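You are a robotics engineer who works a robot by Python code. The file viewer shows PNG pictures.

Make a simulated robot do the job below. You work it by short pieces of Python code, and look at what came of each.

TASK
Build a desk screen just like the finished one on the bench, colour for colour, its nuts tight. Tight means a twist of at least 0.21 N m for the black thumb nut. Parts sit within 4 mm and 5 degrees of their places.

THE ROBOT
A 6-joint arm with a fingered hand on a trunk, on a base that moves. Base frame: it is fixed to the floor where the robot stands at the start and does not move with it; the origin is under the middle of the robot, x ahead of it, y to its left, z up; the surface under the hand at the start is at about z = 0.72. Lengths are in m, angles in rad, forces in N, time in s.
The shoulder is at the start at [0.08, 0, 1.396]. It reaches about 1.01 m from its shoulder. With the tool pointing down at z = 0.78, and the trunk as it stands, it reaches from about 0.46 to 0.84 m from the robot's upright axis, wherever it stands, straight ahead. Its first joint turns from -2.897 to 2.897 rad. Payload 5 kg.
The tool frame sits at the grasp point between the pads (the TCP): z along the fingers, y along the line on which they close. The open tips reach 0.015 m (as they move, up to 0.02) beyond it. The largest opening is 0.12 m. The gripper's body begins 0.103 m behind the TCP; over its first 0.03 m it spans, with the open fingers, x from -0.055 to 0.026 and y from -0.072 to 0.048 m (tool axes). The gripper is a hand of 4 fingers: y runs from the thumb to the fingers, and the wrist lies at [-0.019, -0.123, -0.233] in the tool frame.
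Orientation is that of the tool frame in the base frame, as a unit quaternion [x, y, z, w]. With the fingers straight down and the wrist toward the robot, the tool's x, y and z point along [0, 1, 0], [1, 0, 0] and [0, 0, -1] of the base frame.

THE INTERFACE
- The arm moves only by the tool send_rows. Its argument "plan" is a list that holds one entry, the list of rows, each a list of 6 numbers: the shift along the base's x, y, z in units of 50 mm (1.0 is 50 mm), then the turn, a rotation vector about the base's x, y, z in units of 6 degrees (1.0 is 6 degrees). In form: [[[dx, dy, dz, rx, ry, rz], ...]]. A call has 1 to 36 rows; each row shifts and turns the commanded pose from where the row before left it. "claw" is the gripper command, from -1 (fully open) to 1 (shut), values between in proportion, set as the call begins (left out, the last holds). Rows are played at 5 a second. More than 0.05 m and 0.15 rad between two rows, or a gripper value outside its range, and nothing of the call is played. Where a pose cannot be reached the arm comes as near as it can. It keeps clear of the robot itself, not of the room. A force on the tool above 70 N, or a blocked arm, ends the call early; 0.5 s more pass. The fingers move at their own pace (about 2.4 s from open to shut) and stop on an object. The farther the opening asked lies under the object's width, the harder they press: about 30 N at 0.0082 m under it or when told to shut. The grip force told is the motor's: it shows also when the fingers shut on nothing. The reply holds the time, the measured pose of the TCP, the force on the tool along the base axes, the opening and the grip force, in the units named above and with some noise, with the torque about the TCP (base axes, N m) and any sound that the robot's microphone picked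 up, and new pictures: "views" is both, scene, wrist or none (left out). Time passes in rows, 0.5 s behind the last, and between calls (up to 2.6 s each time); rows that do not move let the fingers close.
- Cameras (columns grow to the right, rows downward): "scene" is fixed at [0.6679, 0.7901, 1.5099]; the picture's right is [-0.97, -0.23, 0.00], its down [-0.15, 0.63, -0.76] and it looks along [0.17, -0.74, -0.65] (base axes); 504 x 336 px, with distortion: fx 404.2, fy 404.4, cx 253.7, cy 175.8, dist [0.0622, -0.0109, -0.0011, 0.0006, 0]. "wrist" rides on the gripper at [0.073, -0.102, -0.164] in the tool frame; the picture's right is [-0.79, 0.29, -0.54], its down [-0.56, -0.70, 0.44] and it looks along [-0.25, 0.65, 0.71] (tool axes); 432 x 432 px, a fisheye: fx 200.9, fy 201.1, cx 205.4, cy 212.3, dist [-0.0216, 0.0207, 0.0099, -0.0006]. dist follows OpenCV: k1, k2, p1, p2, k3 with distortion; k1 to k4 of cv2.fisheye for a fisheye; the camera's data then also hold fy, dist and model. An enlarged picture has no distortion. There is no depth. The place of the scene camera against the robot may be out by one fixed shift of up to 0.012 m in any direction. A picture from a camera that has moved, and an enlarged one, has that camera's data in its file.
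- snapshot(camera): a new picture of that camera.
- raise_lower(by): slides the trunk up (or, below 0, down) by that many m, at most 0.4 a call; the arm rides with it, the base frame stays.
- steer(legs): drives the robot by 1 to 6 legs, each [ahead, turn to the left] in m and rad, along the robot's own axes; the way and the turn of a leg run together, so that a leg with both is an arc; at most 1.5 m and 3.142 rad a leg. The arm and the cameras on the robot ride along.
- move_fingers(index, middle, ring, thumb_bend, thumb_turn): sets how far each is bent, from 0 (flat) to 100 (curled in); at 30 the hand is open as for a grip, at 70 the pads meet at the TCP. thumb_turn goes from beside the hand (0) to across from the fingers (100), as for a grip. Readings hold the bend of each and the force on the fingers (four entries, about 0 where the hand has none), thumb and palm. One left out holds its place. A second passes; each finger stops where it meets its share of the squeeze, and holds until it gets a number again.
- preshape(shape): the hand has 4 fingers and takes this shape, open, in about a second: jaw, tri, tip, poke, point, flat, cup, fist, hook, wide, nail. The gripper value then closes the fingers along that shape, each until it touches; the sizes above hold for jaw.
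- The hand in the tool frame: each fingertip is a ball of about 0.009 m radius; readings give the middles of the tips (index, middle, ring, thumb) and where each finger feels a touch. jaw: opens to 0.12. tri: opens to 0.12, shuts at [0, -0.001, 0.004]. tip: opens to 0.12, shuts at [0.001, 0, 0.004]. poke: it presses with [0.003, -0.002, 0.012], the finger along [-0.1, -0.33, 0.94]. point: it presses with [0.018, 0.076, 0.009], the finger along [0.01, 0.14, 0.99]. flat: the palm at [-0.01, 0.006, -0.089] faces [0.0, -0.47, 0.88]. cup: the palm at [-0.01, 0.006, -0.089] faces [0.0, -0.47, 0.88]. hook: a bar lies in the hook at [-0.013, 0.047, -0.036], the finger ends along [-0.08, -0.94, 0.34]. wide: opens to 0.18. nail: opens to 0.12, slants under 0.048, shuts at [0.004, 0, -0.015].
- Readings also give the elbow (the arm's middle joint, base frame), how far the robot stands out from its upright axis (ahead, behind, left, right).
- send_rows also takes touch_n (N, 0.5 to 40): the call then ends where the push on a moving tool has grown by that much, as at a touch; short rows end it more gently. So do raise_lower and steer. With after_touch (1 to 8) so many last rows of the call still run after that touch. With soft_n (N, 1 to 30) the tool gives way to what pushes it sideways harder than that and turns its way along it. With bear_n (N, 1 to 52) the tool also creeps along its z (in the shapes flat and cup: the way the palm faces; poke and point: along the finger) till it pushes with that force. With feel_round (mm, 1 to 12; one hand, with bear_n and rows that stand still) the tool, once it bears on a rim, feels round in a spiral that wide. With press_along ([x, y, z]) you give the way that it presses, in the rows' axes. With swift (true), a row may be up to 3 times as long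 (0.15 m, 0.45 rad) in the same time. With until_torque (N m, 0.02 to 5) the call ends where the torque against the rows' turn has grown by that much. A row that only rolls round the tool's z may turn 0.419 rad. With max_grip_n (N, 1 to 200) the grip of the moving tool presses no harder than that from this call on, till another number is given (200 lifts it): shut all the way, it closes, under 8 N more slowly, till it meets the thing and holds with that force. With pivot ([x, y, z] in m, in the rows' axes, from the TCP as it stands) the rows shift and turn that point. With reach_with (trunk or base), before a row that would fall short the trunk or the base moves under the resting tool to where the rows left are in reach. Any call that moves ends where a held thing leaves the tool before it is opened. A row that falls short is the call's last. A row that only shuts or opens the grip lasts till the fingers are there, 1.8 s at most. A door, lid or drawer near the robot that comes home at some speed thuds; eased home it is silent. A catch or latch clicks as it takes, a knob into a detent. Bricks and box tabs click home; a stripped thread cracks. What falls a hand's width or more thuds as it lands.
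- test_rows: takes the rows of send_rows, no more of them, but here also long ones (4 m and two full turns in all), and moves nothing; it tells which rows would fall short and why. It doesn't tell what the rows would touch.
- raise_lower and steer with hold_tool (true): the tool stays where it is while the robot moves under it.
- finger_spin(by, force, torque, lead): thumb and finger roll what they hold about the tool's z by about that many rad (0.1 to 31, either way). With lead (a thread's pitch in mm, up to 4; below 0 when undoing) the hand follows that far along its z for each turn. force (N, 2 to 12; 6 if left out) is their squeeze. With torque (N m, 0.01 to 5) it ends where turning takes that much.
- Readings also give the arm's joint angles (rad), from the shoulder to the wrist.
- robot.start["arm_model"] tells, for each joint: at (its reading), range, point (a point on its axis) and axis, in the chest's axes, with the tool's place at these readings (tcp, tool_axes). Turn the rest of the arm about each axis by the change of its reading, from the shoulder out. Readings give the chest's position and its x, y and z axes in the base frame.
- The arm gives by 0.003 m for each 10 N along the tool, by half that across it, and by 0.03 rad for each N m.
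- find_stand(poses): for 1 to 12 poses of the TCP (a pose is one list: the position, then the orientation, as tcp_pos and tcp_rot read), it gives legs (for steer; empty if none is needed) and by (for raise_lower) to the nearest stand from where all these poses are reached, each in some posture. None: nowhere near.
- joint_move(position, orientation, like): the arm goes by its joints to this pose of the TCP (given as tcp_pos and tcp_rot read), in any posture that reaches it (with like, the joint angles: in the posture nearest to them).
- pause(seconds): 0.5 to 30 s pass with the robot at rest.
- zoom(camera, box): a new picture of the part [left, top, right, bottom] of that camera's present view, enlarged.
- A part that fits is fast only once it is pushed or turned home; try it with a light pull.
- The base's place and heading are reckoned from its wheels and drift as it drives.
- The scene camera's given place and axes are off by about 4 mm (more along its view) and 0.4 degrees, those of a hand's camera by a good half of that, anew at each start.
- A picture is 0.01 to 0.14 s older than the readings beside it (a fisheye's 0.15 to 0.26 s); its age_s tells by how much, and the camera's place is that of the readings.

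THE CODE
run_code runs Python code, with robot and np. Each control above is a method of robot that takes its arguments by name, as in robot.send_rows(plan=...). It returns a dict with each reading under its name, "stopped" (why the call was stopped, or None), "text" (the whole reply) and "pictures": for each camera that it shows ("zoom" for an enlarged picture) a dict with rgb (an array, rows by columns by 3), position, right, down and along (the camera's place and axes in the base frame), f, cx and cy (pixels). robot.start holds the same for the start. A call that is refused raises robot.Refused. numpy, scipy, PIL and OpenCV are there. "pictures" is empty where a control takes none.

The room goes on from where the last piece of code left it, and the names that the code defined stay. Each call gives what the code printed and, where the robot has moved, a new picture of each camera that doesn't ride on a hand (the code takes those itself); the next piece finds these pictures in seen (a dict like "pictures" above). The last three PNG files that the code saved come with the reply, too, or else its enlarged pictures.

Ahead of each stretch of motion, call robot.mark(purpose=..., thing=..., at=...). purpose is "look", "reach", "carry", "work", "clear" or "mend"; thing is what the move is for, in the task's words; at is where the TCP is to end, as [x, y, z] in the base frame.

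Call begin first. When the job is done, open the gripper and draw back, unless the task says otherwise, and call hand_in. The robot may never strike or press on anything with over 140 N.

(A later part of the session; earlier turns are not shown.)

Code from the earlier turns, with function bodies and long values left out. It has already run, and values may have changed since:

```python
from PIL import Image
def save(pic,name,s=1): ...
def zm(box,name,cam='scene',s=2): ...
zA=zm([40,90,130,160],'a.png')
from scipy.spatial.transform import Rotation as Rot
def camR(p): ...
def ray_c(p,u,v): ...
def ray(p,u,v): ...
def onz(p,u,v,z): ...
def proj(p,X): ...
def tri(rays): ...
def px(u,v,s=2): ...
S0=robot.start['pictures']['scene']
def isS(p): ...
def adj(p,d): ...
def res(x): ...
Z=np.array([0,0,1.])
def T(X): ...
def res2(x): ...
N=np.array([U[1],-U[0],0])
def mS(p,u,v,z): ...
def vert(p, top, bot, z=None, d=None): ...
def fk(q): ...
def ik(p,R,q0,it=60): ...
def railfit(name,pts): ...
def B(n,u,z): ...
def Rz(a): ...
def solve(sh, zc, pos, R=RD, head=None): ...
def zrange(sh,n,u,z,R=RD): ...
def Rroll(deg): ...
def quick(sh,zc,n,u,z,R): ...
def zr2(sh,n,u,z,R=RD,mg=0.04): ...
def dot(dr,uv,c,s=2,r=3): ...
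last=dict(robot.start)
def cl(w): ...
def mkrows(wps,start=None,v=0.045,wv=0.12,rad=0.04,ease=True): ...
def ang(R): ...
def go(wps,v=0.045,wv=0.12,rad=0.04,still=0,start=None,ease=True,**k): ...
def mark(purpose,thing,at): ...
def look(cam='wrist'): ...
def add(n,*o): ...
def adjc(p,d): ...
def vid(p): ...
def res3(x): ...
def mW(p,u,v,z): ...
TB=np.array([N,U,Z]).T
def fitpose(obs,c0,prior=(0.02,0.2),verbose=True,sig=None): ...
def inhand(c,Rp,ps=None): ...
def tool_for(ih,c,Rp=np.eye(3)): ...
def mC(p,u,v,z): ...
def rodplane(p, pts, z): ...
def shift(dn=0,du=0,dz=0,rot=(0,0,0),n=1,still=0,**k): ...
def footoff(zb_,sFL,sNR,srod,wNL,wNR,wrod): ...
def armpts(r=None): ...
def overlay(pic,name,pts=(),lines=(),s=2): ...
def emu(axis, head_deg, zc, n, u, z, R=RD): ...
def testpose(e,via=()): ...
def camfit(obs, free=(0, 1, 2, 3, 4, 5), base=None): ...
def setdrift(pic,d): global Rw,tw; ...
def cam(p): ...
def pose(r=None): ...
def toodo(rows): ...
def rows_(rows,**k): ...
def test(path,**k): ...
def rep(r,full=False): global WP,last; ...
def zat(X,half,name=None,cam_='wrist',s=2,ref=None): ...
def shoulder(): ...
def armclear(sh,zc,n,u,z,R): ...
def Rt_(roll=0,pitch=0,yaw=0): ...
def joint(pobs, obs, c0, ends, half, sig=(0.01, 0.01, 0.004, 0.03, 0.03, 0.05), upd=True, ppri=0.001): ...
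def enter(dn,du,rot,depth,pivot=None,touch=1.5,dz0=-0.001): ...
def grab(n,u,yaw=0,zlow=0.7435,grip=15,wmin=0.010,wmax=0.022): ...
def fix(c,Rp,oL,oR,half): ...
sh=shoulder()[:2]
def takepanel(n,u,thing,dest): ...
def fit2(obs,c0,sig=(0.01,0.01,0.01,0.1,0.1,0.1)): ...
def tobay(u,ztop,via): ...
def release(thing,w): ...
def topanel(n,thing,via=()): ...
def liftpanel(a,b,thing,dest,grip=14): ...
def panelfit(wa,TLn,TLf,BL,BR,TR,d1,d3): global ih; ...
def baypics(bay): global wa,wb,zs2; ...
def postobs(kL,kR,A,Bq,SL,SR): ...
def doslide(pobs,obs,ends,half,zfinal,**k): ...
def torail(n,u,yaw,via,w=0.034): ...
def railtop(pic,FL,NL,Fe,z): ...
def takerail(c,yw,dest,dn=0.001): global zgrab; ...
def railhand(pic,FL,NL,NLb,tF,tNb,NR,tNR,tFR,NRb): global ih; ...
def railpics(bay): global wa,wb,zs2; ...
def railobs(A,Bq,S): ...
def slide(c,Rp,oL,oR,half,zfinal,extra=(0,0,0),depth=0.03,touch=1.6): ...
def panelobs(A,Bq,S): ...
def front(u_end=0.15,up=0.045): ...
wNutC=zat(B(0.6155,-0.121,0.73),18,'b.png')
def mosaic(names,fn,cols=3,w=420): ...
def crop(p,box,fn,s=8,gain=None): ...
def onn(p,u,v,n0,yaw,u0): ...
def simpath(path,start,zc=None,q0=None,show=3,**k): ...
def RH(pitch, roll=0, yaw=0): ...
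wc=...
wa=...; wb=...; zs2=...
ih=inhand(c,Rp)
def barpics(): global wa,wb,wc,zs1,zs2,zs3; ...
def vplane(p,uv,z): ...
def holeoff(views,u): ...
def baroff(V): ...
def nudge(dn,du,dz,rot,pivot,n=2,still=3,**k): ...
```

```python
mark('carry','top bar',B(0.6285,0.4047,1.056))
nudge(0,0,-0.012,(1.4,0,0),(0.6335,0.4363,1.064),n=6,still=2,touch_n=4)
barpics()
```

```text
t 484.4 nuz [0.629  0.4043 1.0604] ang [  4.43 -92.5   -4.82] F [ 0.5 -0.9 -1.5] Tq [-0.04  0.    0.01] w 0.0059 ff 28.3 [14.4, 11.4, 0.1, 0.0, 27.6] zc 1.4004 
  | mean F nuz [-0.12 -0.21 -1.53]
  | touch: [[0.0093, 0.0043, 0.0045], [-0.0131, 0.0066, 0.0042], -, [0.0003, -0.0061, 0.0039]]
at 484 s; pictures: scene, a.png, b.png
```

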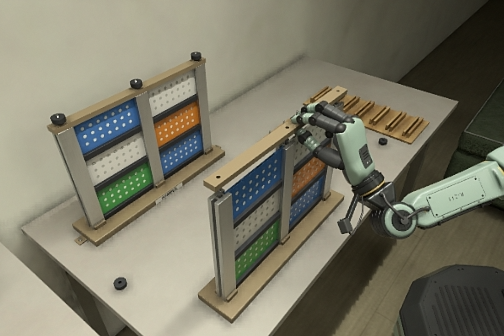

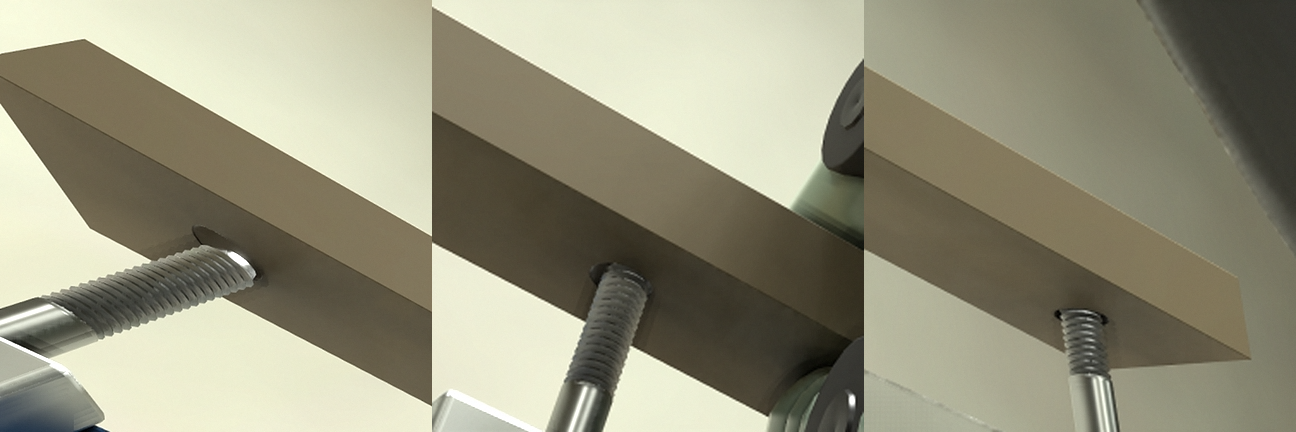

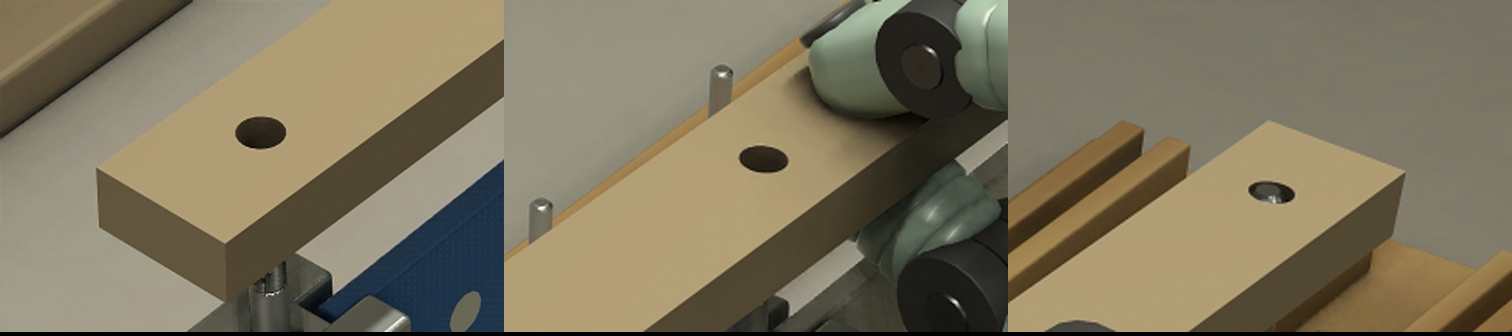

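```python
nudge(0,0,-0.006,(-0.7,0,0),(0.6335,0.4047,1.055),n=4,still=2,touch_n=3)
barpics()
wt=zat(B(0.6335,0.41,1.04),35,'c.png')
```

```text
t 485.8 nuz [0.6283 0.4051 1.0542] ang [  3.75 -92.43  -4.07] F [-0.5 -0.2 -2.6] Tq [-0.07  0.05 -0.03] w 0.0059 ff 27.5 [14.4, 11.6, 0.0, 0.0, 27.7] zc 1.4004 
  | mean F nuz [ 0.29  0.53 -1.72]
  | touch: [[0.0087, 0.0048, 0.0044], [-0.0123, 0.0068, 0.0044], -, [-0.0004, -0.0059, 0.0041]]
at 486 s; pictures: scene, a.png, b.png, c.png
```

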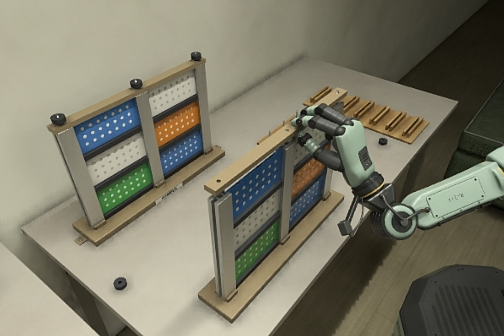

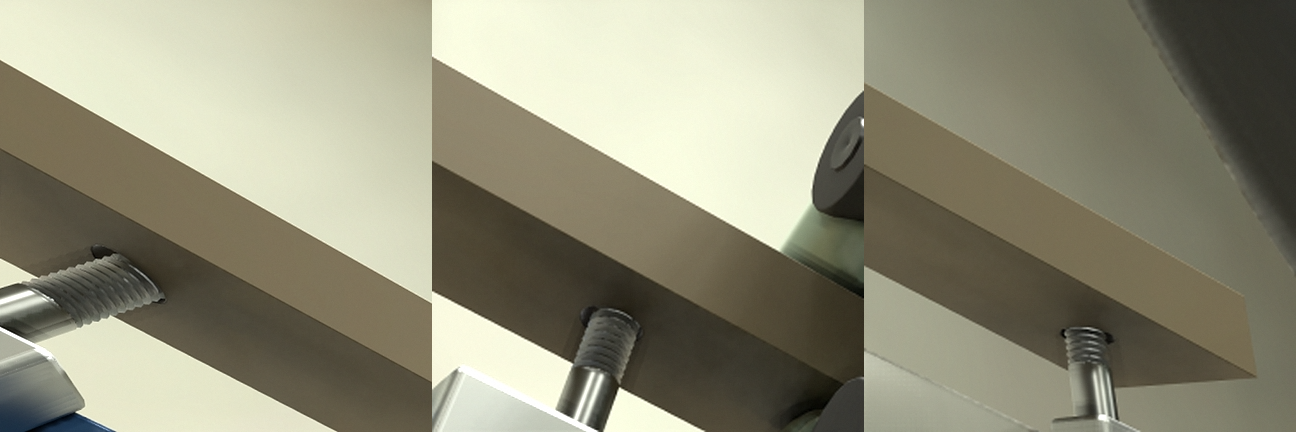

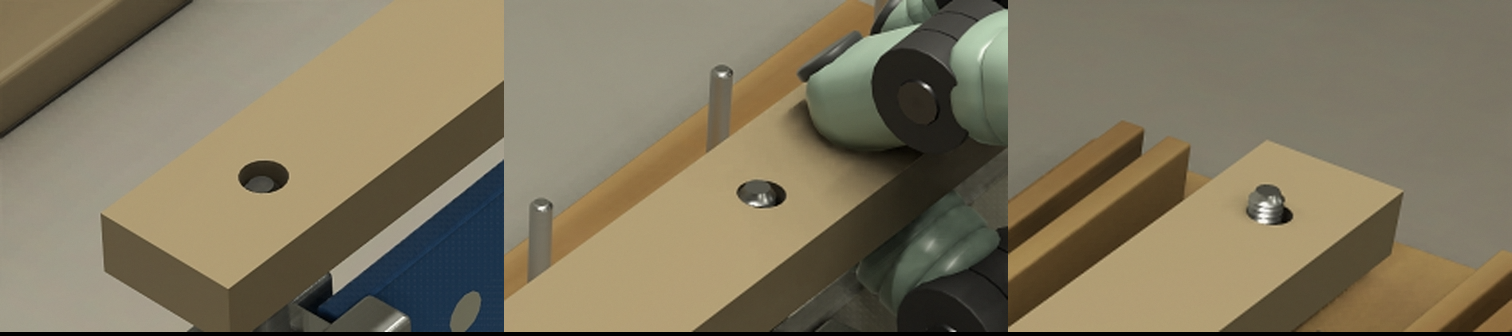

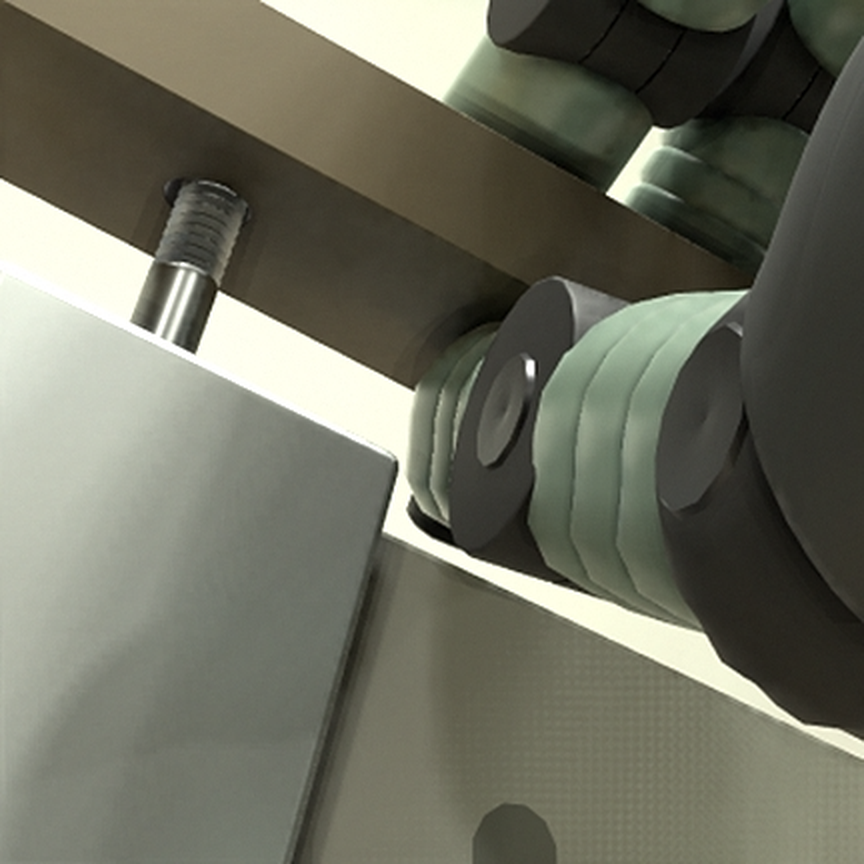

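```python
print(last['bend'])
p,R=pose();mark('clear','top bar',p-N*0.05)
r=rep(robot.move_fingers(index=57,middle=57));print(r['fingertips'])
rows_([list(np.r_[B(-0.005,0,0)/0.05,0,0,0])]*3+[list(np.r_[B(-0.005,0,-0.002)/0.05,0,0,0])]*3+[list(np.r_[B(-0.010,0,0)/0.05,0,0,0])]*2+[[0]*6]*2,touch_n=8)
zs=zat(B(0.6335,0.47,1.03),62,'a.png','scene')
wa=zat(B(0.6335,0.47,1.04),150,'b.png')
```

```text
[70.0, 68.0, 100.0, 68.0, 100.0]
t 486.9 nuz [0.6284 0.405  1.0541] ang [  3.86 -92.4   -4.14] F [ 0.1  0.  -1.8] Tq [-0.01  0.   -0.02] w 0.0313 ff 0.3 [0.1, 0.0, 0.0, 0.0, 1.5] zc 1.4004 
  | mean F nuz [ 0.08 -0.28 -1.47]
  | touch: [-, -, -, [0.0008, -0.0076, 0.0053]]
[[0.0097, 0.03, 0.0037], [-0.0114, 0.0286, 0.0045], [-0.0339, -0.0053, -0.0775], [-0.0003, -0.0148, 0.0037]]
t 489.4 nuz [0.5794 0.4044 1.048 ] ang [  3.86 -92.4   -4.14] F [-0.1 -0.5  1.1] Tq [ 0.02 -0.    0.01] w 0.0296 ff 0.1 [0.1, 0.0, 0.1, 0.0, 0.0] zc 1.4004 
  | mean F nuz [ 0.04 -0.14  0.34]
at 489 s; pictures: scene, a.png, b.png
```

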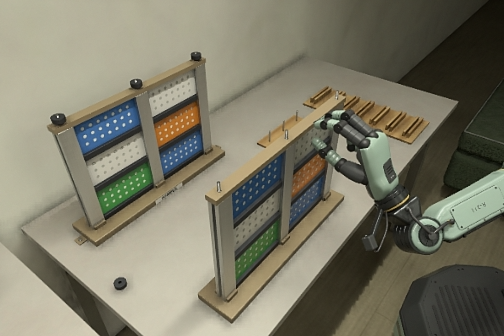

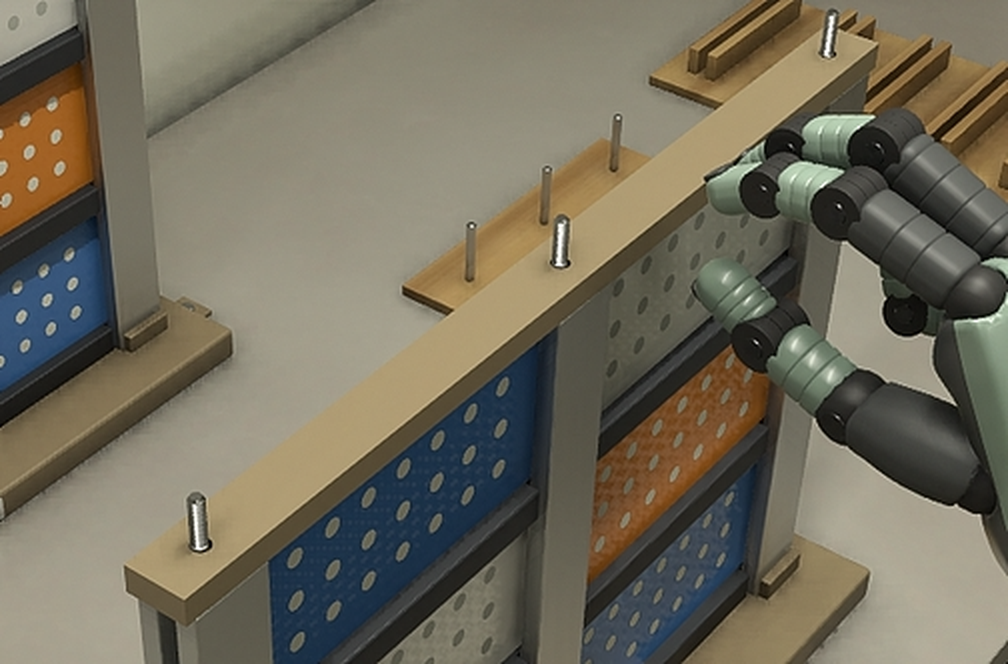

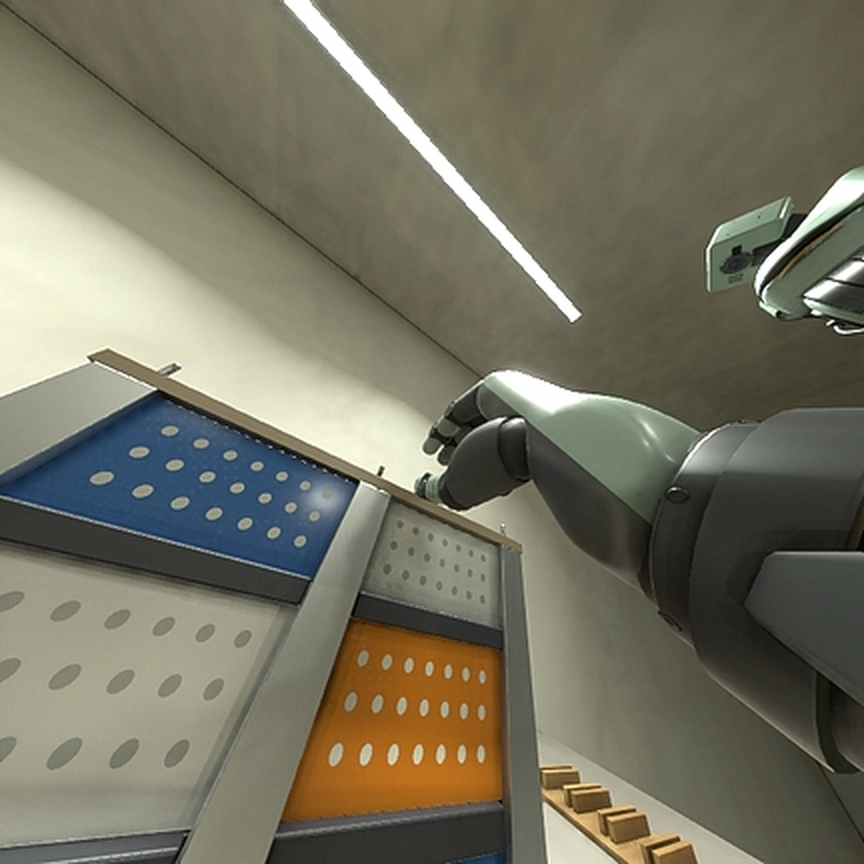

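```python
qs=[zat(B(0.625,u,1.04),h) for u,h in [(0.6365,26),(0.4362,26),(0.2363,20)]]
M=Image.new('RGB',(1296,432))
for i,q in enumerate(qs): M.paste(Image.fromarray(q['rgb']),(432*i,0))
M.save('a.png')
ss=[zat(B(0.6335,u,1.045),h,None,'scene') for u,h in [(0.6365,15),(0.4362,13),(0.2363,12)]]
M=Image.new('RGB',(1512,336))
for i,q in enumerate(ss): M.paste(Image.fromarray(q['rgb']),(504*i,0))
M.save('b.png')
zn=zat(B(1.03,0.68,1.05),14,'c.png','scene',ref=S0) if False else None
save(zA,'c.png',2)
```

```text
at 489 s; pictures: a.png, b.png, c.png
```

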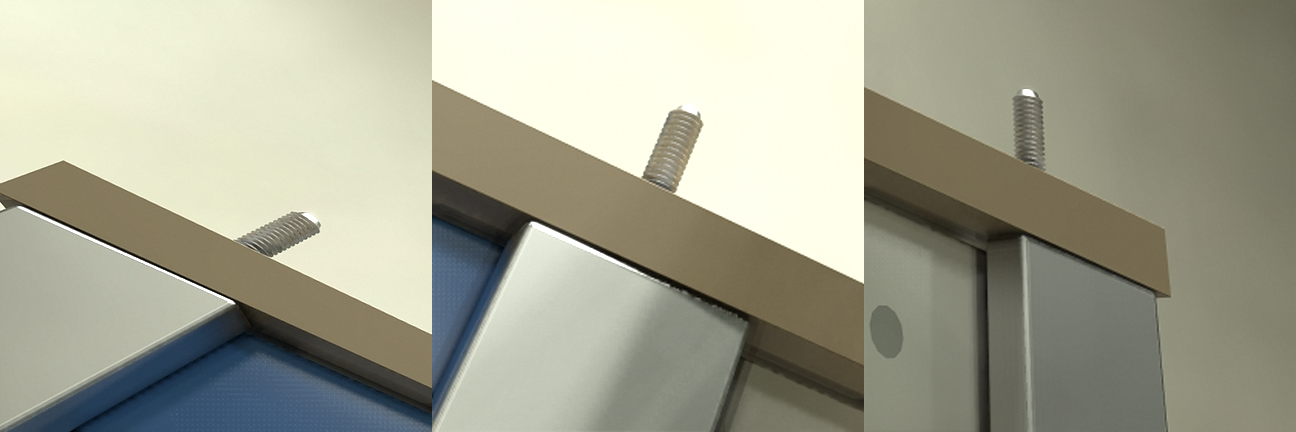

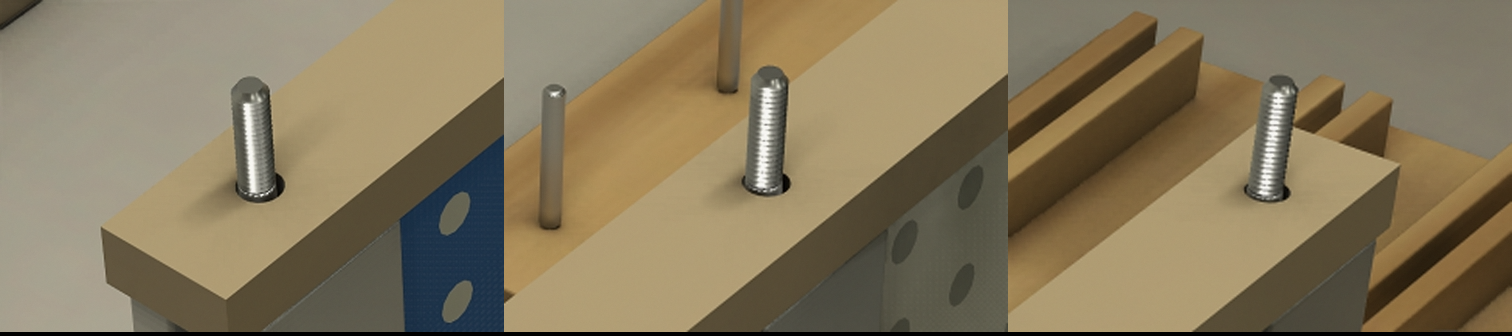

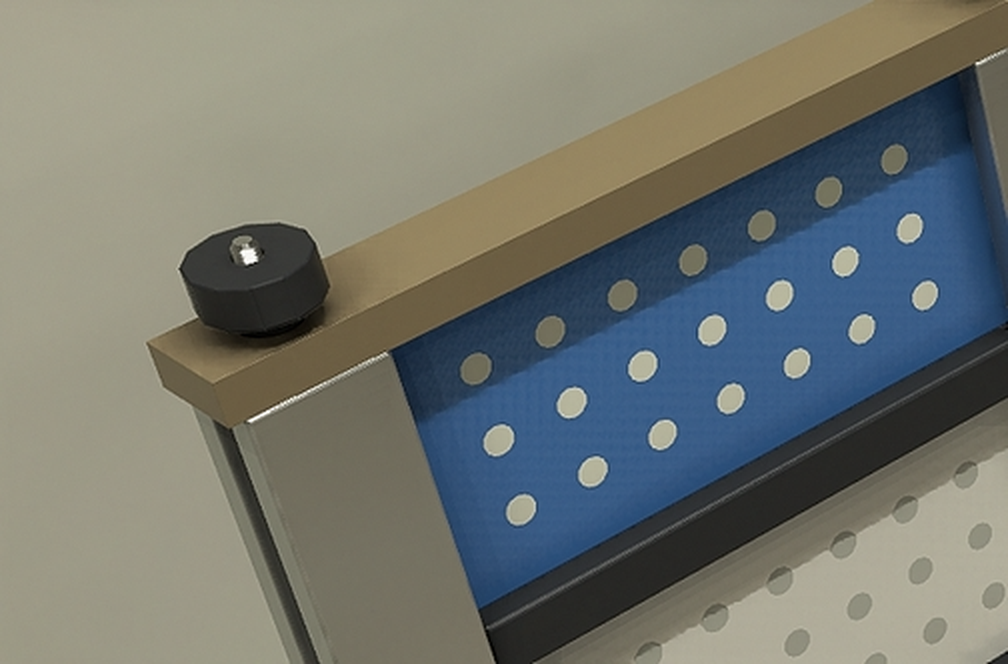

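```python
cs=np.array([mC(wNutC,*q,0.737)[:2] for q in [(467,264),(562,287),(630,340),(665,411),(650,481),(588,533),(500,553),(403,531),(324,477),(289,403),(309,327),(378,279)]])
m=cs.mean(0);d=cs-m;print(m,np.linalg.norm(d,axis=1).round(4),(np.degrees(np.arctan2(d[:,1],d[:,0]))%30).round(1))
for a,b in [((500,553),(478,615)),((324,477),(307,541)),((403,531),(382,595))]:
    X=mC(wNutC,*a,0.737);o,dd=ray(cam(wNutC),*px(*b));o,dd=T(o),T(dd);D=np.linalg.norm(X[:2]-o[:2]);print('knob bottom',o[2]+D*dd[2]/np.linalg.norm(dd[:2]))
for yw in (0,20,40,60):
    print(yw,'nutC',zr2(sh,0.6153,-0.121,0.736,Rt_(0,0,yw)),'nutB',zr2(sh,0.7635,0.1865,0.736,Rt_(0,0,yw)),'rod3',zr2(sh,0.6335,0.2363,1.10,Rt_(0,0,yw)),'rod2',zr2(sh,0.6335,0.4362,1.10,Rt_(0,0,yw)))
```

```text
[ 0.615  -0.1217] [0.014  0.014  0.0137 0.0139 0.0139 0.0138 0.014  0.0137 0.0138 0.0139 0.014  0.0138] [ 9.8  9.4 10.1  9.3  9.2  8.7  9.7 10.1 10.  10.3  9.   8.9]
knob bottom 0.7260284363313632
knob bottom 0.726262438924774
knob bottom 0.725883299572457
0 nutC (1.08, 1.55) nutB (1.0, 1.49) rod3 (1.43, 1.55) rod2 (1.34, 1.55)
20 nutC (1.1, 1.55) nutB (1.0, 1.49) rod3 (1.41, 1.55) rod2 (1.31, 1.55)
40 nutC (1.14, 1.55) nutB (1.0, 1.47) rod3 (1.41, 1.55) rod2 (1.3, 1.55)
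60 nutC (1.21, 1.54) nutB (1.0, 1.43) rod3 (1.42, 1.55) rod2 (1.29, 1.55)
at 489 s; pictures: none, as the robot has not moved
```

```python
Rn=Rt_(0,0,24.5)
path=[(B(0.54,0.32,1.04),RH(-65,0,5)),(B(0.55,0.08,0.96),RH(-15,0,18)),(B(0.615,-0.1215,0.83),Rn),(B(0.615,-0.1215,0.770),Rn)]
o=simpath(path,pose(),v=0.045,wv=0.12,rad=0.04,show=3)
if test(path,v=0.045,rad=0.04):
    mark('reach','black thumb nut',B(0.615,-0.1215,0.736))
    r=rep(robot.preshape(shape='tip'));print(r['fingertips'])
    r=go(path,v=0.045,rad=0.04,claw=cl(0.042),still=3);print(r['fingertips'])
    wa=zat(B(0.615,-0.1215,0.745),50,'a.png')
    zs=zat(B(0.615,-0.1215,0.76),22,'b.png','scene')
```

```text
[[-0.51  0.24  1.14 -2.33 -1.4   2.08]
 [-0.54  0.03  1.56 -2.07 -1.17  1.8 ]
 [-0.5  -0.19  2.01 -1.56 -0.98  1.34]
 [-0.17 -0.35  2.31 -0.81 -0.83  0.73]
 [ 0.35 -0.31  2.42  0.03 -1.09 -0.04]
 [ 0.77 -0.17  2.24  0.38 -1.35 -0.47]
 [ 1.    0.02  1.89  0.48 -1.43 -0.77]
 [ 1.04  0.06  1.65  0.5  -1.29 -0.91]]
end [ 1.04  0.06  1.65  0.5  -1.29 -0.91]
rows 21 max step [0.18 0.1  0.19 0.32 0.17 0.29] margin [1.82 0.78 0.14 0.54 0.57 0.92]
would fall short: row 8, 9, 10, 11, 12, 13, 14, 15, 16, 17, 18, 19, 20, 21 (row 8: the arm would meet the robot's body; short by 0.021 m and 0.07 rad; another posture of the arm reaches the last pose; with reach_with the robot looks for a place from which the rows are in reach)
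at 489 s; pictures: scene
```

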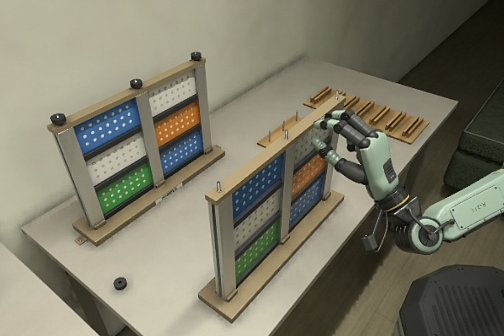

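```python
path=[(B(0.552,0.385,1.03),RH(-50,0,5)),(B(0.545,0.28,0.96),RH(-8,0,12)),(B(0.565,0.08,0.88),RH(0,0,18)),(B(0.615,-0.1215,0.82),Rn),(B(0.615,-0.1215,0.770),Rn)]
o=simpath(path,pose(),v=0.045,wv=0.12,rad=0.04,show=3)
if test(path,v=0.045,rad=0.04):
    mark('reach','black thumb nut',B(0.615,-0.1215,0.736))
    r=rep(robot.preshape(shape='tip'));print(r['fingertips'])
    r=go(path,v=0.045,rad=0.04,claw=cl(0.042),still=3);print(r['fingertips'])
    wa=zat(B(0.615,-0.1215,0.745),50,'a.png')
    zs=zat(B(0.615,-0.1215,0.76),22,'b.png','scene')
```

```text
[[-0.51  0.24  1.14 -2.33 -1.4   2.08]
 [-0.56  0.13  1.44 -2.07 -1.21  1.82]
 [-0.59  0.05  1.77 -1.58 -1.11  1.36]
 [-0.52  0.02  2.01 -1.08 -1.19  0.94]
 [-0.33  0.02  2.16 -0.63 -1.37  0.6 ]
 [-0.05 -0.01  2.21 -0.28 -1.49  0.34]
 [ 0.34 -0.12  2.2   0.02 -1.41 -0.04]
 [ 0.75 -0.08  2.05  0.3  -1.39 -0.48]
 [ 1.03  0.06  1.77  0.48 -1.39 -0.84]]
end [ 1.04  0.06  1.65  0.5  -1.29 -0.91]
rows 26 max step [0.14 0.06 0.14 0.17 0.08 0.16] margin [1.82 1.04 0.34 0.54 0.48 0.92]
t 490.3 nuz [0.5795 0.4043 1.0482] ang [  3.93 -92.36  -3.96] F [0.3 0.1 0. ] Tq [ 0.01 -0.   -0.06] w 0.1087 ff 0.0 [0.0, 0.0, 0.0, 0.1, 0.0] zc 1.4004 
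[[-0.0002, 0.0661, 0.0036], [-0.0117, -0.004, -0.0528], [-0.0332, -0.0094, -0.068], [0.0001, -0.0675, 0.003]]
t 497.0 nuz [ 0.6143 -0.1227  0.7693] ang [-0.16 -0.04 24.36] F [-1.  -0.8 -0.2] Tq [ 0.01 -0.03  0.01] w 0.0421 ff 0.1 [0.0, 0.0, 0.0, 0.0, 0.0] zc 1.4004 
  | mean F nuz [-0.38 -0.06 -0.14]
[[0.0, 0.0298, 0.0055], [-0.0124, -0.004, -0.0557], [-0.0329, -0.0086, -0.0653], [-0.0004, -0.0309, 0.0033]]
at 497 s; pictures: scene, a.png, b.png
```

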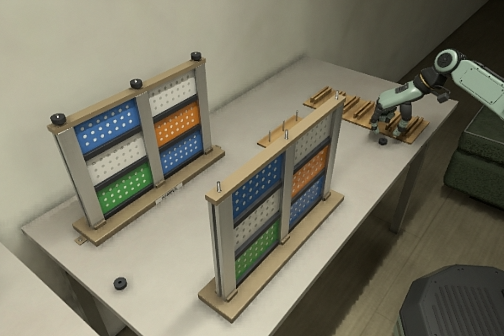

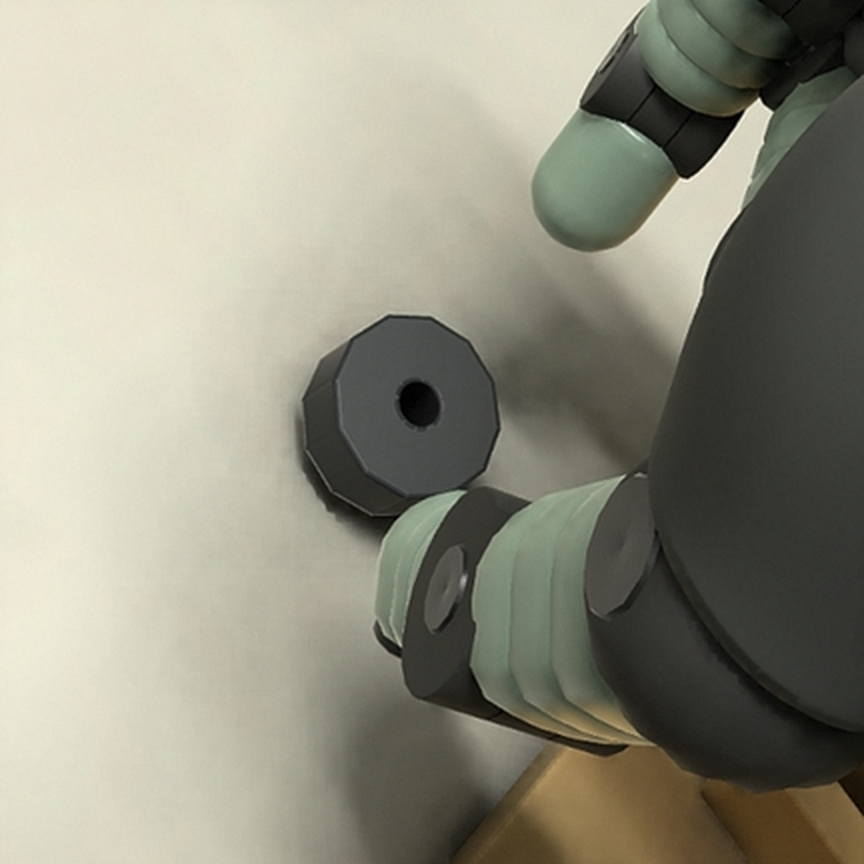

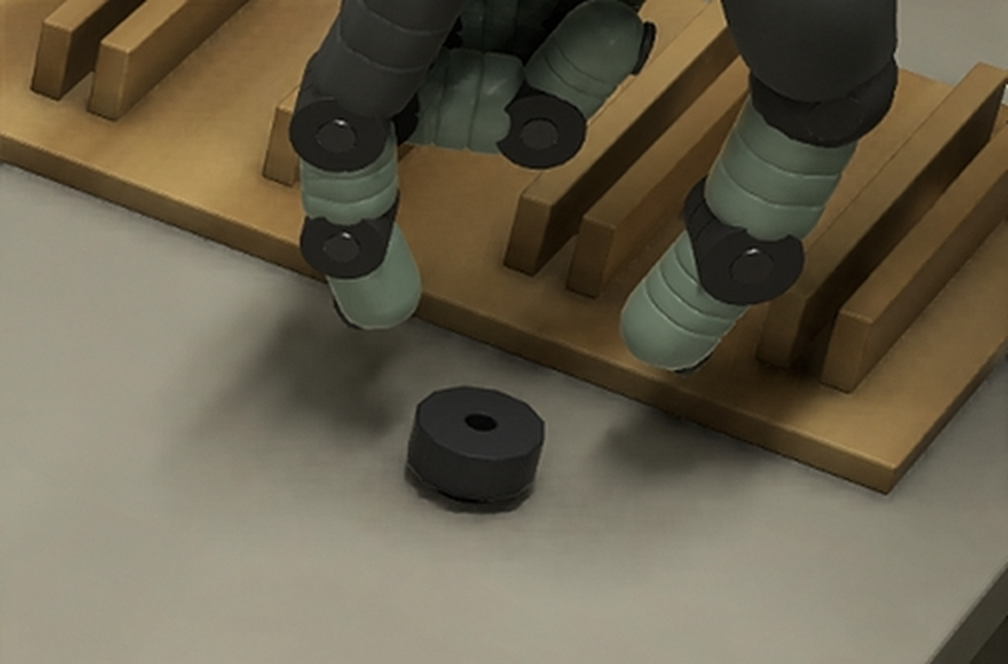

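```python
c=mC(wa,419,404,0.737);print(c,mC(zs,481,422,0.737))
def takenut(c,dest,grip=6):
    p,R=pose();t=T(p);off=T(R@np.array([0,-0.0003,0]))
    shift(c[0]-off[0]-t[0],c[1]-off[1]-t[1],0.7425-t[2],n=3)
    shift(0,0,-0.009,n=5,touch_n=1.5)
    r=rows_([[0,0,0.004,0,0,0],[0]*6],claw=1,max_grip_n=grip);print(r['fingertips'])
    if 0.021<r['gripper_width']<0.030:
        mark('carry','black thumb nut',dest);return True
if np.linalg.norm(c[:2]-[0.615,-0.1215])<0.004 and takenut(c,B(0.6335,0.2363,1.078)):
    rep(robot.raise_lower(by=0.055));rep(robot.pause(seconds=0.5))
    wa=zat(pose()[0]-Z*0.003,30,'a.png')
    zs=zat(pose()[0]-Z*0.003,13,'b.png','scene')
```

```text
[ 0.615  -0.1204  0.737 ] [ 0.6165 -0.1216  0.737 ]
t 498.1 nuz [ 0.6154 -0.1186  0.7439] ang [-0.16 -0.04 24.36] F [-0.4 -0.4  0.7] Tq [0.03 0.01 0.02] w 0.0421 ff 0.2 [0.0, 0.1, 0.0, 0.0, 0.0] zc 1.4004 
t 499.9 nuz [ 0.6161 -0.1196  0.7365] ang [-0.16 -0.04 24.36] F [0.2 0.6 0.5] Tq [ 0.04 -0.    0.  ] w 0.0425 ff 0.0 [0.1, 0.0, 0.0, 0.0, 0.4] zc 1.4004 STOP
  | touch: [-, -, -, [0.0046, -0.0351, 0.015]]
  | stopped in row 5: the force on the tool changed by as much as was asked; the commanded pose now lies on the row's line, as far along as the tool got
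t 500.8 nuz [ 0.6161 -0.1196  0.7369] ang [-0.16 -0.04 24.36] F [-1.5  0.3  0.7] Tq [ 0.04  0.04 -0.02] w 0.0264 ff 1.2 [1.1, 0.0, 0.0, 0.0, 1.7] zc 1.4004 
  | touch: [[0.0009, 0.0171, 0.0094], -, -, [0.0021, -0.0202, 0.0104]]
[[0.0012, 0.0228, 0.0052], [-0.0124, -0.004, -0.0557], [-0.0329, -0.0086, -0.0653], [-0.0003, -0.0234, 0.0035]]
t 502.0 nuz [ 0.6153 -0.1203  0.7912] ang [-0.16 -0.04 24.36] F [-0.6 -0.5  0.1] Tq [-0.01  0.05  0.04] w 0.0227 ff 3.2 [2.5, 0.1, 0.1, 0.0, 2.6] zc 1.4543 
  | touch: [[-0.0012, 0.0153, 0.0047], -, -, [-0.0012, -0.013, 0.0036]]
t 502.5 nuz [ 0.6152 -0.1202  0.7913] ang [-0.16 -0.04 24.36] F [-1.2 -1.1 -0.1] Tq [-0.    0.05  0.  ] w 0.0227 ff 2.7 [2.4, 0.1, 0.1, 0.0, 2.6] zc 1.4543 
  | mean F nuz [-0.39 -0.58 -0.25]
  | touch: [[-0.001, 0.0143, 0.0059], -, -, [-0.0016, -0.0135, 0.0041]]
at 503 s; pictures: scene, a.png, b.png
```

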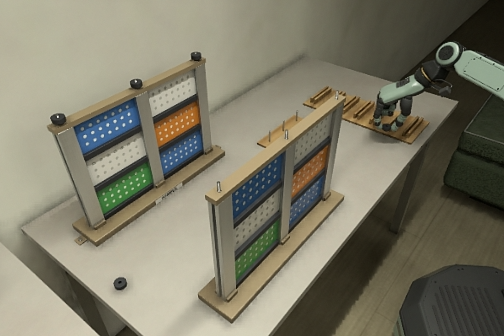

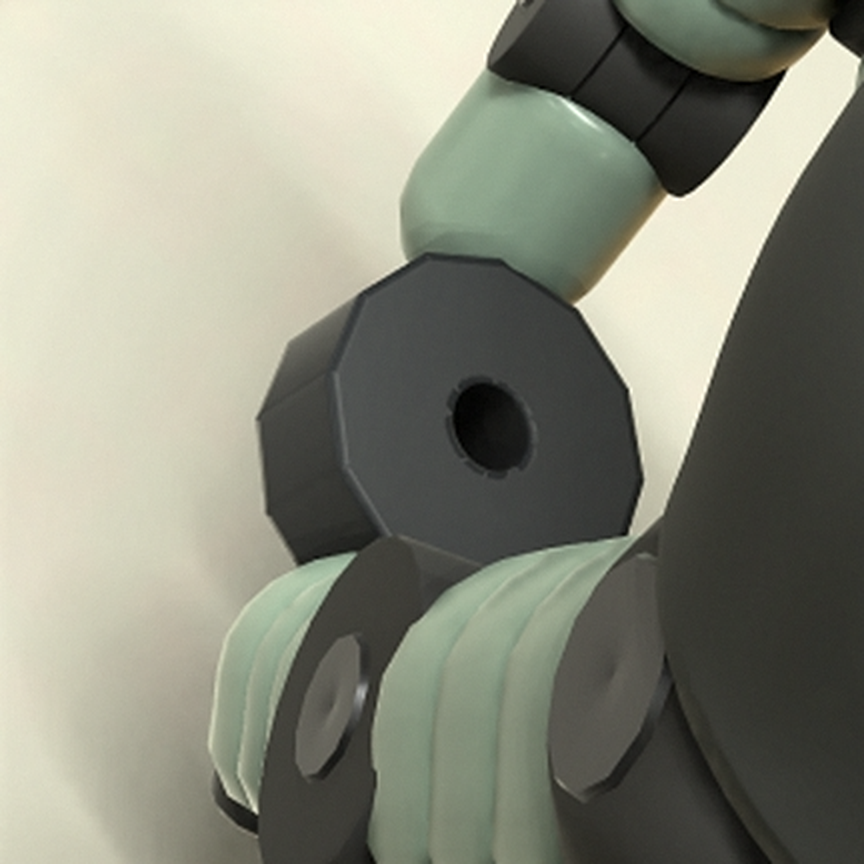

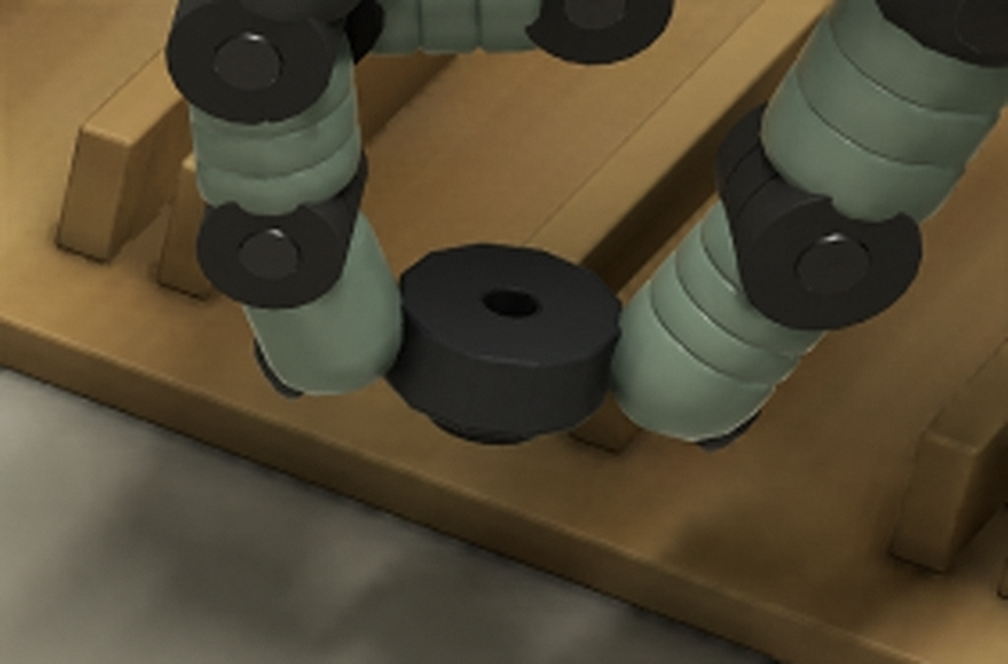

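```python
def nm(a,z=0): return (0.0139*np.cos(np.radians(a)),0.0139*np.sin(np.radians(a)),z)
def nutfit(obs,quiet=False):
    global ih
    p,R=pose();c,Rp=fit2(obs,T(p),sig=(0.005,0.005,0.005,0.2,0.2,0.3))
    ax=Rp[:,2];print('axis lean about N,U deg',np.degrees([-ax[1],ax[0]]).round(2))
    ih=(R.T@(TB@c-p),R.T@TB@ax);print('in hand: top centre',ih[0].round(4),'axis',ih[1].round(3))
    return c,ax
obs=[(nm(69.5),wa,428,252),(nm(39.5),wa,502,259),(nm(9.5),wa,575,306),(nm(-20.5),wa,628,391),(nm(-50.5),wa,643,480),(nm(99.5),wa,360,296),(nm(129.5),wa,333,374),(nm(159.5),wa,346,465),((0,0,0),wa,492,427),
     (nm(99.5,-0.011),wa,288,343),(nm(129.5,-0.011),wa,257,418),(nm(159.5,-0.011),wa,265,513),((0,0,0),zs,510,301)]
c,ax=nutfit(obs)
```

```text
centre [ 0.6163 -0.1223  0.7915] lean [-0.02  1.35 -0.54] scene shift [0.001  0.0003 0.    ] res [0.4 0.5 0.8 0.7 0.3 0.9 0.7 0.9 0.1 0.1 0.4 0.4 0. ]
axis lean about N,U deg [-0.01  1.35]
in hand: top centre [-0.0023  0.0002 -0.0002] axis [-0.012  0.022 -1.   ]
at 503 s; pictures: none, as the robot has not moved
```

```python
def nutpose(u,ztop,yaw,n=0.6335,comp=0.7):
    R=Rt_(0,0,yaw);ax=R@ih[1];R=Rot.from_rotvec(comp*np.cross(ax,Z)).as_matrix()@R
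    return B(n,u,ztop)-R@ih[0],R
def nutpics(u,hs=14):
    global wa,zs
    wa=zat(B(0.6335,u,1.068),34,'a.png');zs=zat(B(0.6335,u,1.068),hs,'b.png','scene')
pt,Rt=nutpose(0.2363,1.083,24.5);print(T(pt),ang(Rt))
path=[(B(0.635,0.0,0.97),Rt),(B(0.64,0.15,1.10),Rt),(pt+Z*0.025,Rt),(pt,Rt)]
if test(path,v=0.04,rad=0.04):
    go(path,v=0.04,rad=0.04,still=3);nutpics(0.2363)
```

```text
[0.6323 0.2383 1.0828] [-0.3017 -0.9573 24.4994]
t 506.4 nuz [0.6346 0.2401 1.0815] ang [-0.29 -1.32 24.85] F [-0.1 -0.4 -0.7] Tq [0.   0.   0.01] w 0.0269 ff 3.2 [2.3, 0.1, 0.1, 0.0, 2.5] zc 1.4543 
  | mean F nuz [ 0.04  0.04 -0.25]
  | touch: [[-0.0017, 0.0141, 0.0041], -, -, [-0.001, -0.013, 0.0034]]
at 506 s; pictures: scene, a.png, b.png
```

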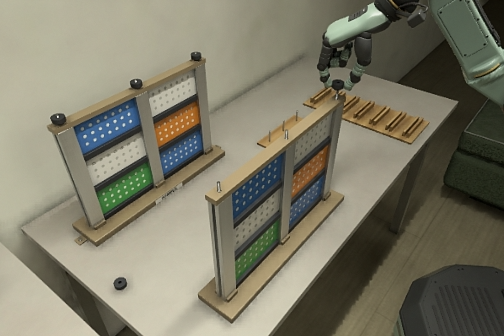

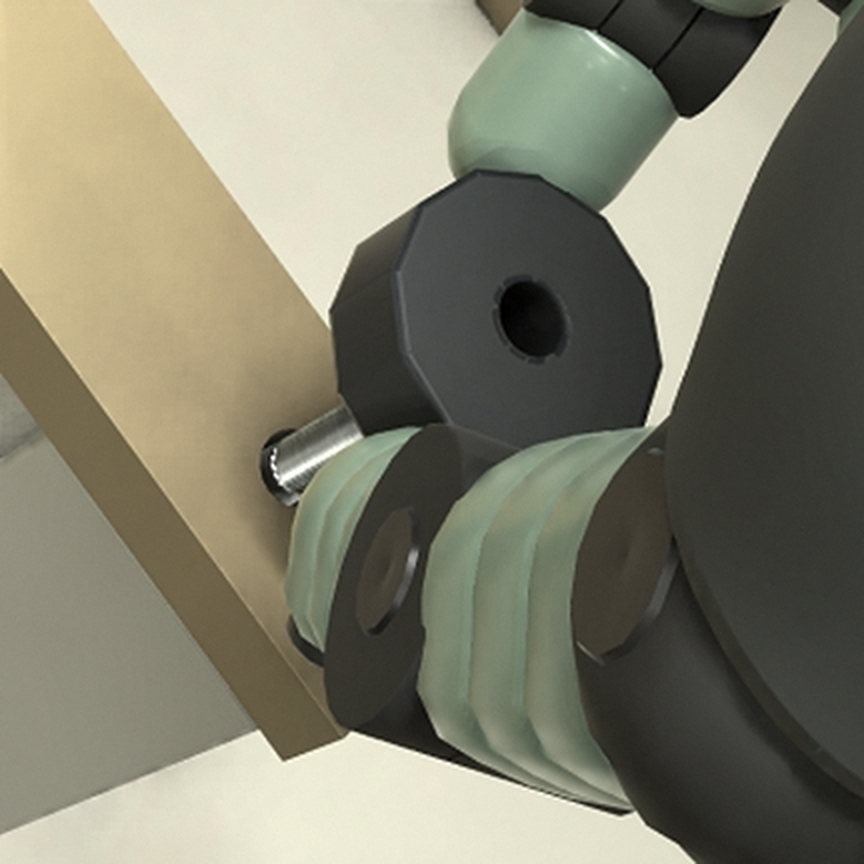

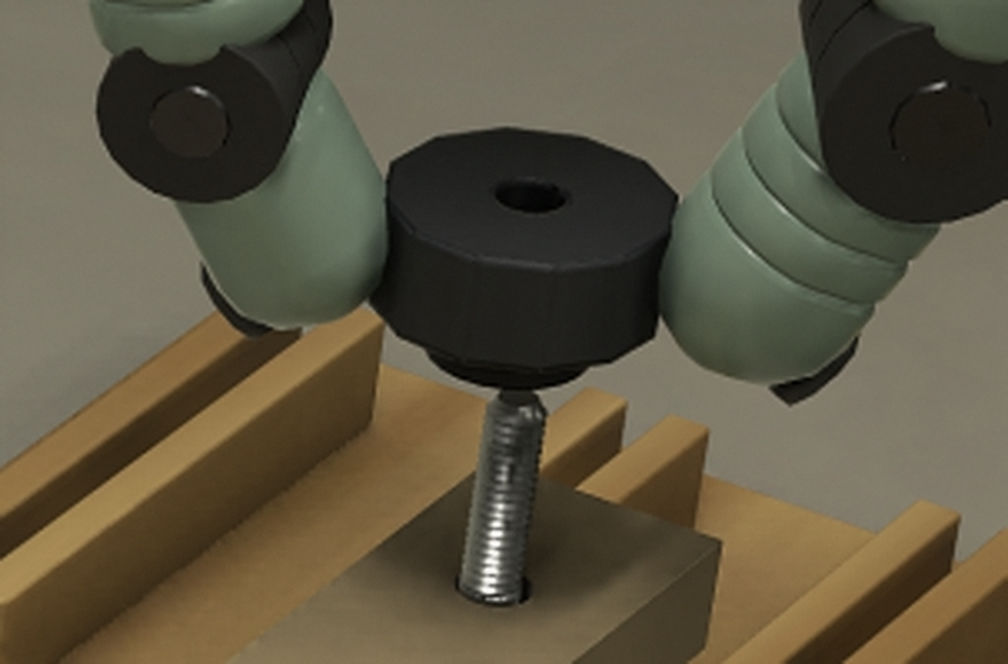

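```python
def nutoff(u,wh,wr,sh_,sr):
    A,b=holeoff([(wa,px(*wh),px(*wr)),(zs,px(*sh_),px(*sr))],u);o=np.linalg.solve(A,b);print('nut - rod mm',(o*1000).round(2));return o
o=nutoff(0.2363,(532,319),(284,467),(531,195),(515.5,420))
o2=nutoff(0.2363,(532,319),(284,467),(531,195),(495,590))
oo,nn,d=vplane(zs,px(518,396),0);print('tip z',oo[2]+np.linalg.norm(np.array([0.6335,0.2363])-oo[:2])*d[2]/np.linalg.norm(d[:2]))
obs=[(nm(69.5),wa,477,169),(nm(39.5),wa,541,175),(nm(9.5),wa,601,214),(nm(-20.5),wa,648,288),(nm(-50.5),wa,663,366),(nm(99.5),wa,419,204),(nm(129.5),wa,397,271),(nm(159.5),wa,407,351),((0,0,0),wa,532,319),
     (nm(99.5,-0.011),wa,356,245),(nm(129.5,-0.011),wa,330,311),(nm(159.5,-0.011),wa,338,391),((0,0,0),zs,531,195)]
c,ax=nutfit(obs)
```

```text
normal [0.18 0.98] off mm 0.62 hole z 1.0851 rod off abs mm 2.21
   normal [0.9  0.43] off mm 1.68 hole z 1.0832 rod off abs mm 0.14
nut - rod mm [1.71 0.31]
   normal [0.18 0.98] off mm 0.62 hole z 1.0851 rod off abs mm 2.21
   normal [0.9  0.43] off mm 2.16 hole z 1.0832 rod off abs mm -0.34
nut - rod mm [2.29 0.2 ]
tip z 1.062387193918
centre [0.6353 0.2389 1.0836] lean [ 0.32  0.85 -0.32] scene shift [-0.0008 -0.0005  0.0003] res [0.3 0.3 1.1 0.6 0.6 0.9 0.5 0.6 0.3 0.2 0.3 0.6 0. ]
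axis lean about N,U deg [0.33 0.85]
in hand: top centre [-0.0014  0.0002 -0.0021] axis [-0.021  0.032 -0.999]
at 506 s; pictures: none, as the robot has not moved
```

```python
d=B(-0.0015,-0.0004,-0.001)/0.05
r=rows_([[d[0],d[1],d[2],0,0,0],[0,0,-0.02,0,0,0]]+[[0,0,-0.03,0,0,0]]*10,touch_n=1.6)
rep(robot.pause(seconds=0.5))
nutpics(0.2363)
```

```text
t 509.2 nuz [0.6314 0.2393 1.0699] ang [-0.14 -1.28 24.85] F [ 0.6  0.8 -0.5] Tq [ 0.02 -0.02 -0.01] w 0.0254 ff 3.0 [2.7, 0.0, 0.0, 0.1, 1.9] zc 1.4543 STOP
  | touch: [[-0.0017, 0.0153, 0.0051], -, -, [-0.0026, -0.0127, 0.0025]]
  | stopped in row 11: the force on the tool changed by as much as was asked; the commanded pose now lies on the row's line, as far along as the tool got
t 509.7 nuz [0.6315 0.2393 1.07  ] ang [-0.14 -1.28 24.85] F [ 0.7  0.1 -0.8] Tq [ 0.03 -0.03  0.  ] w 0.0254 ff 2.8 [2.5, 0.0, 0.0, 0.0, 2.0] zc 1.4543 
  | mean F nuz [ 0.59 -0.35 -0.54]
  | touch: [[-0.0024, 0.0143, 0.0042], -, -, [-0.0027, -0.0131, 0.0028]]
at 510 s; pictures: scene, a.png, b.png
```

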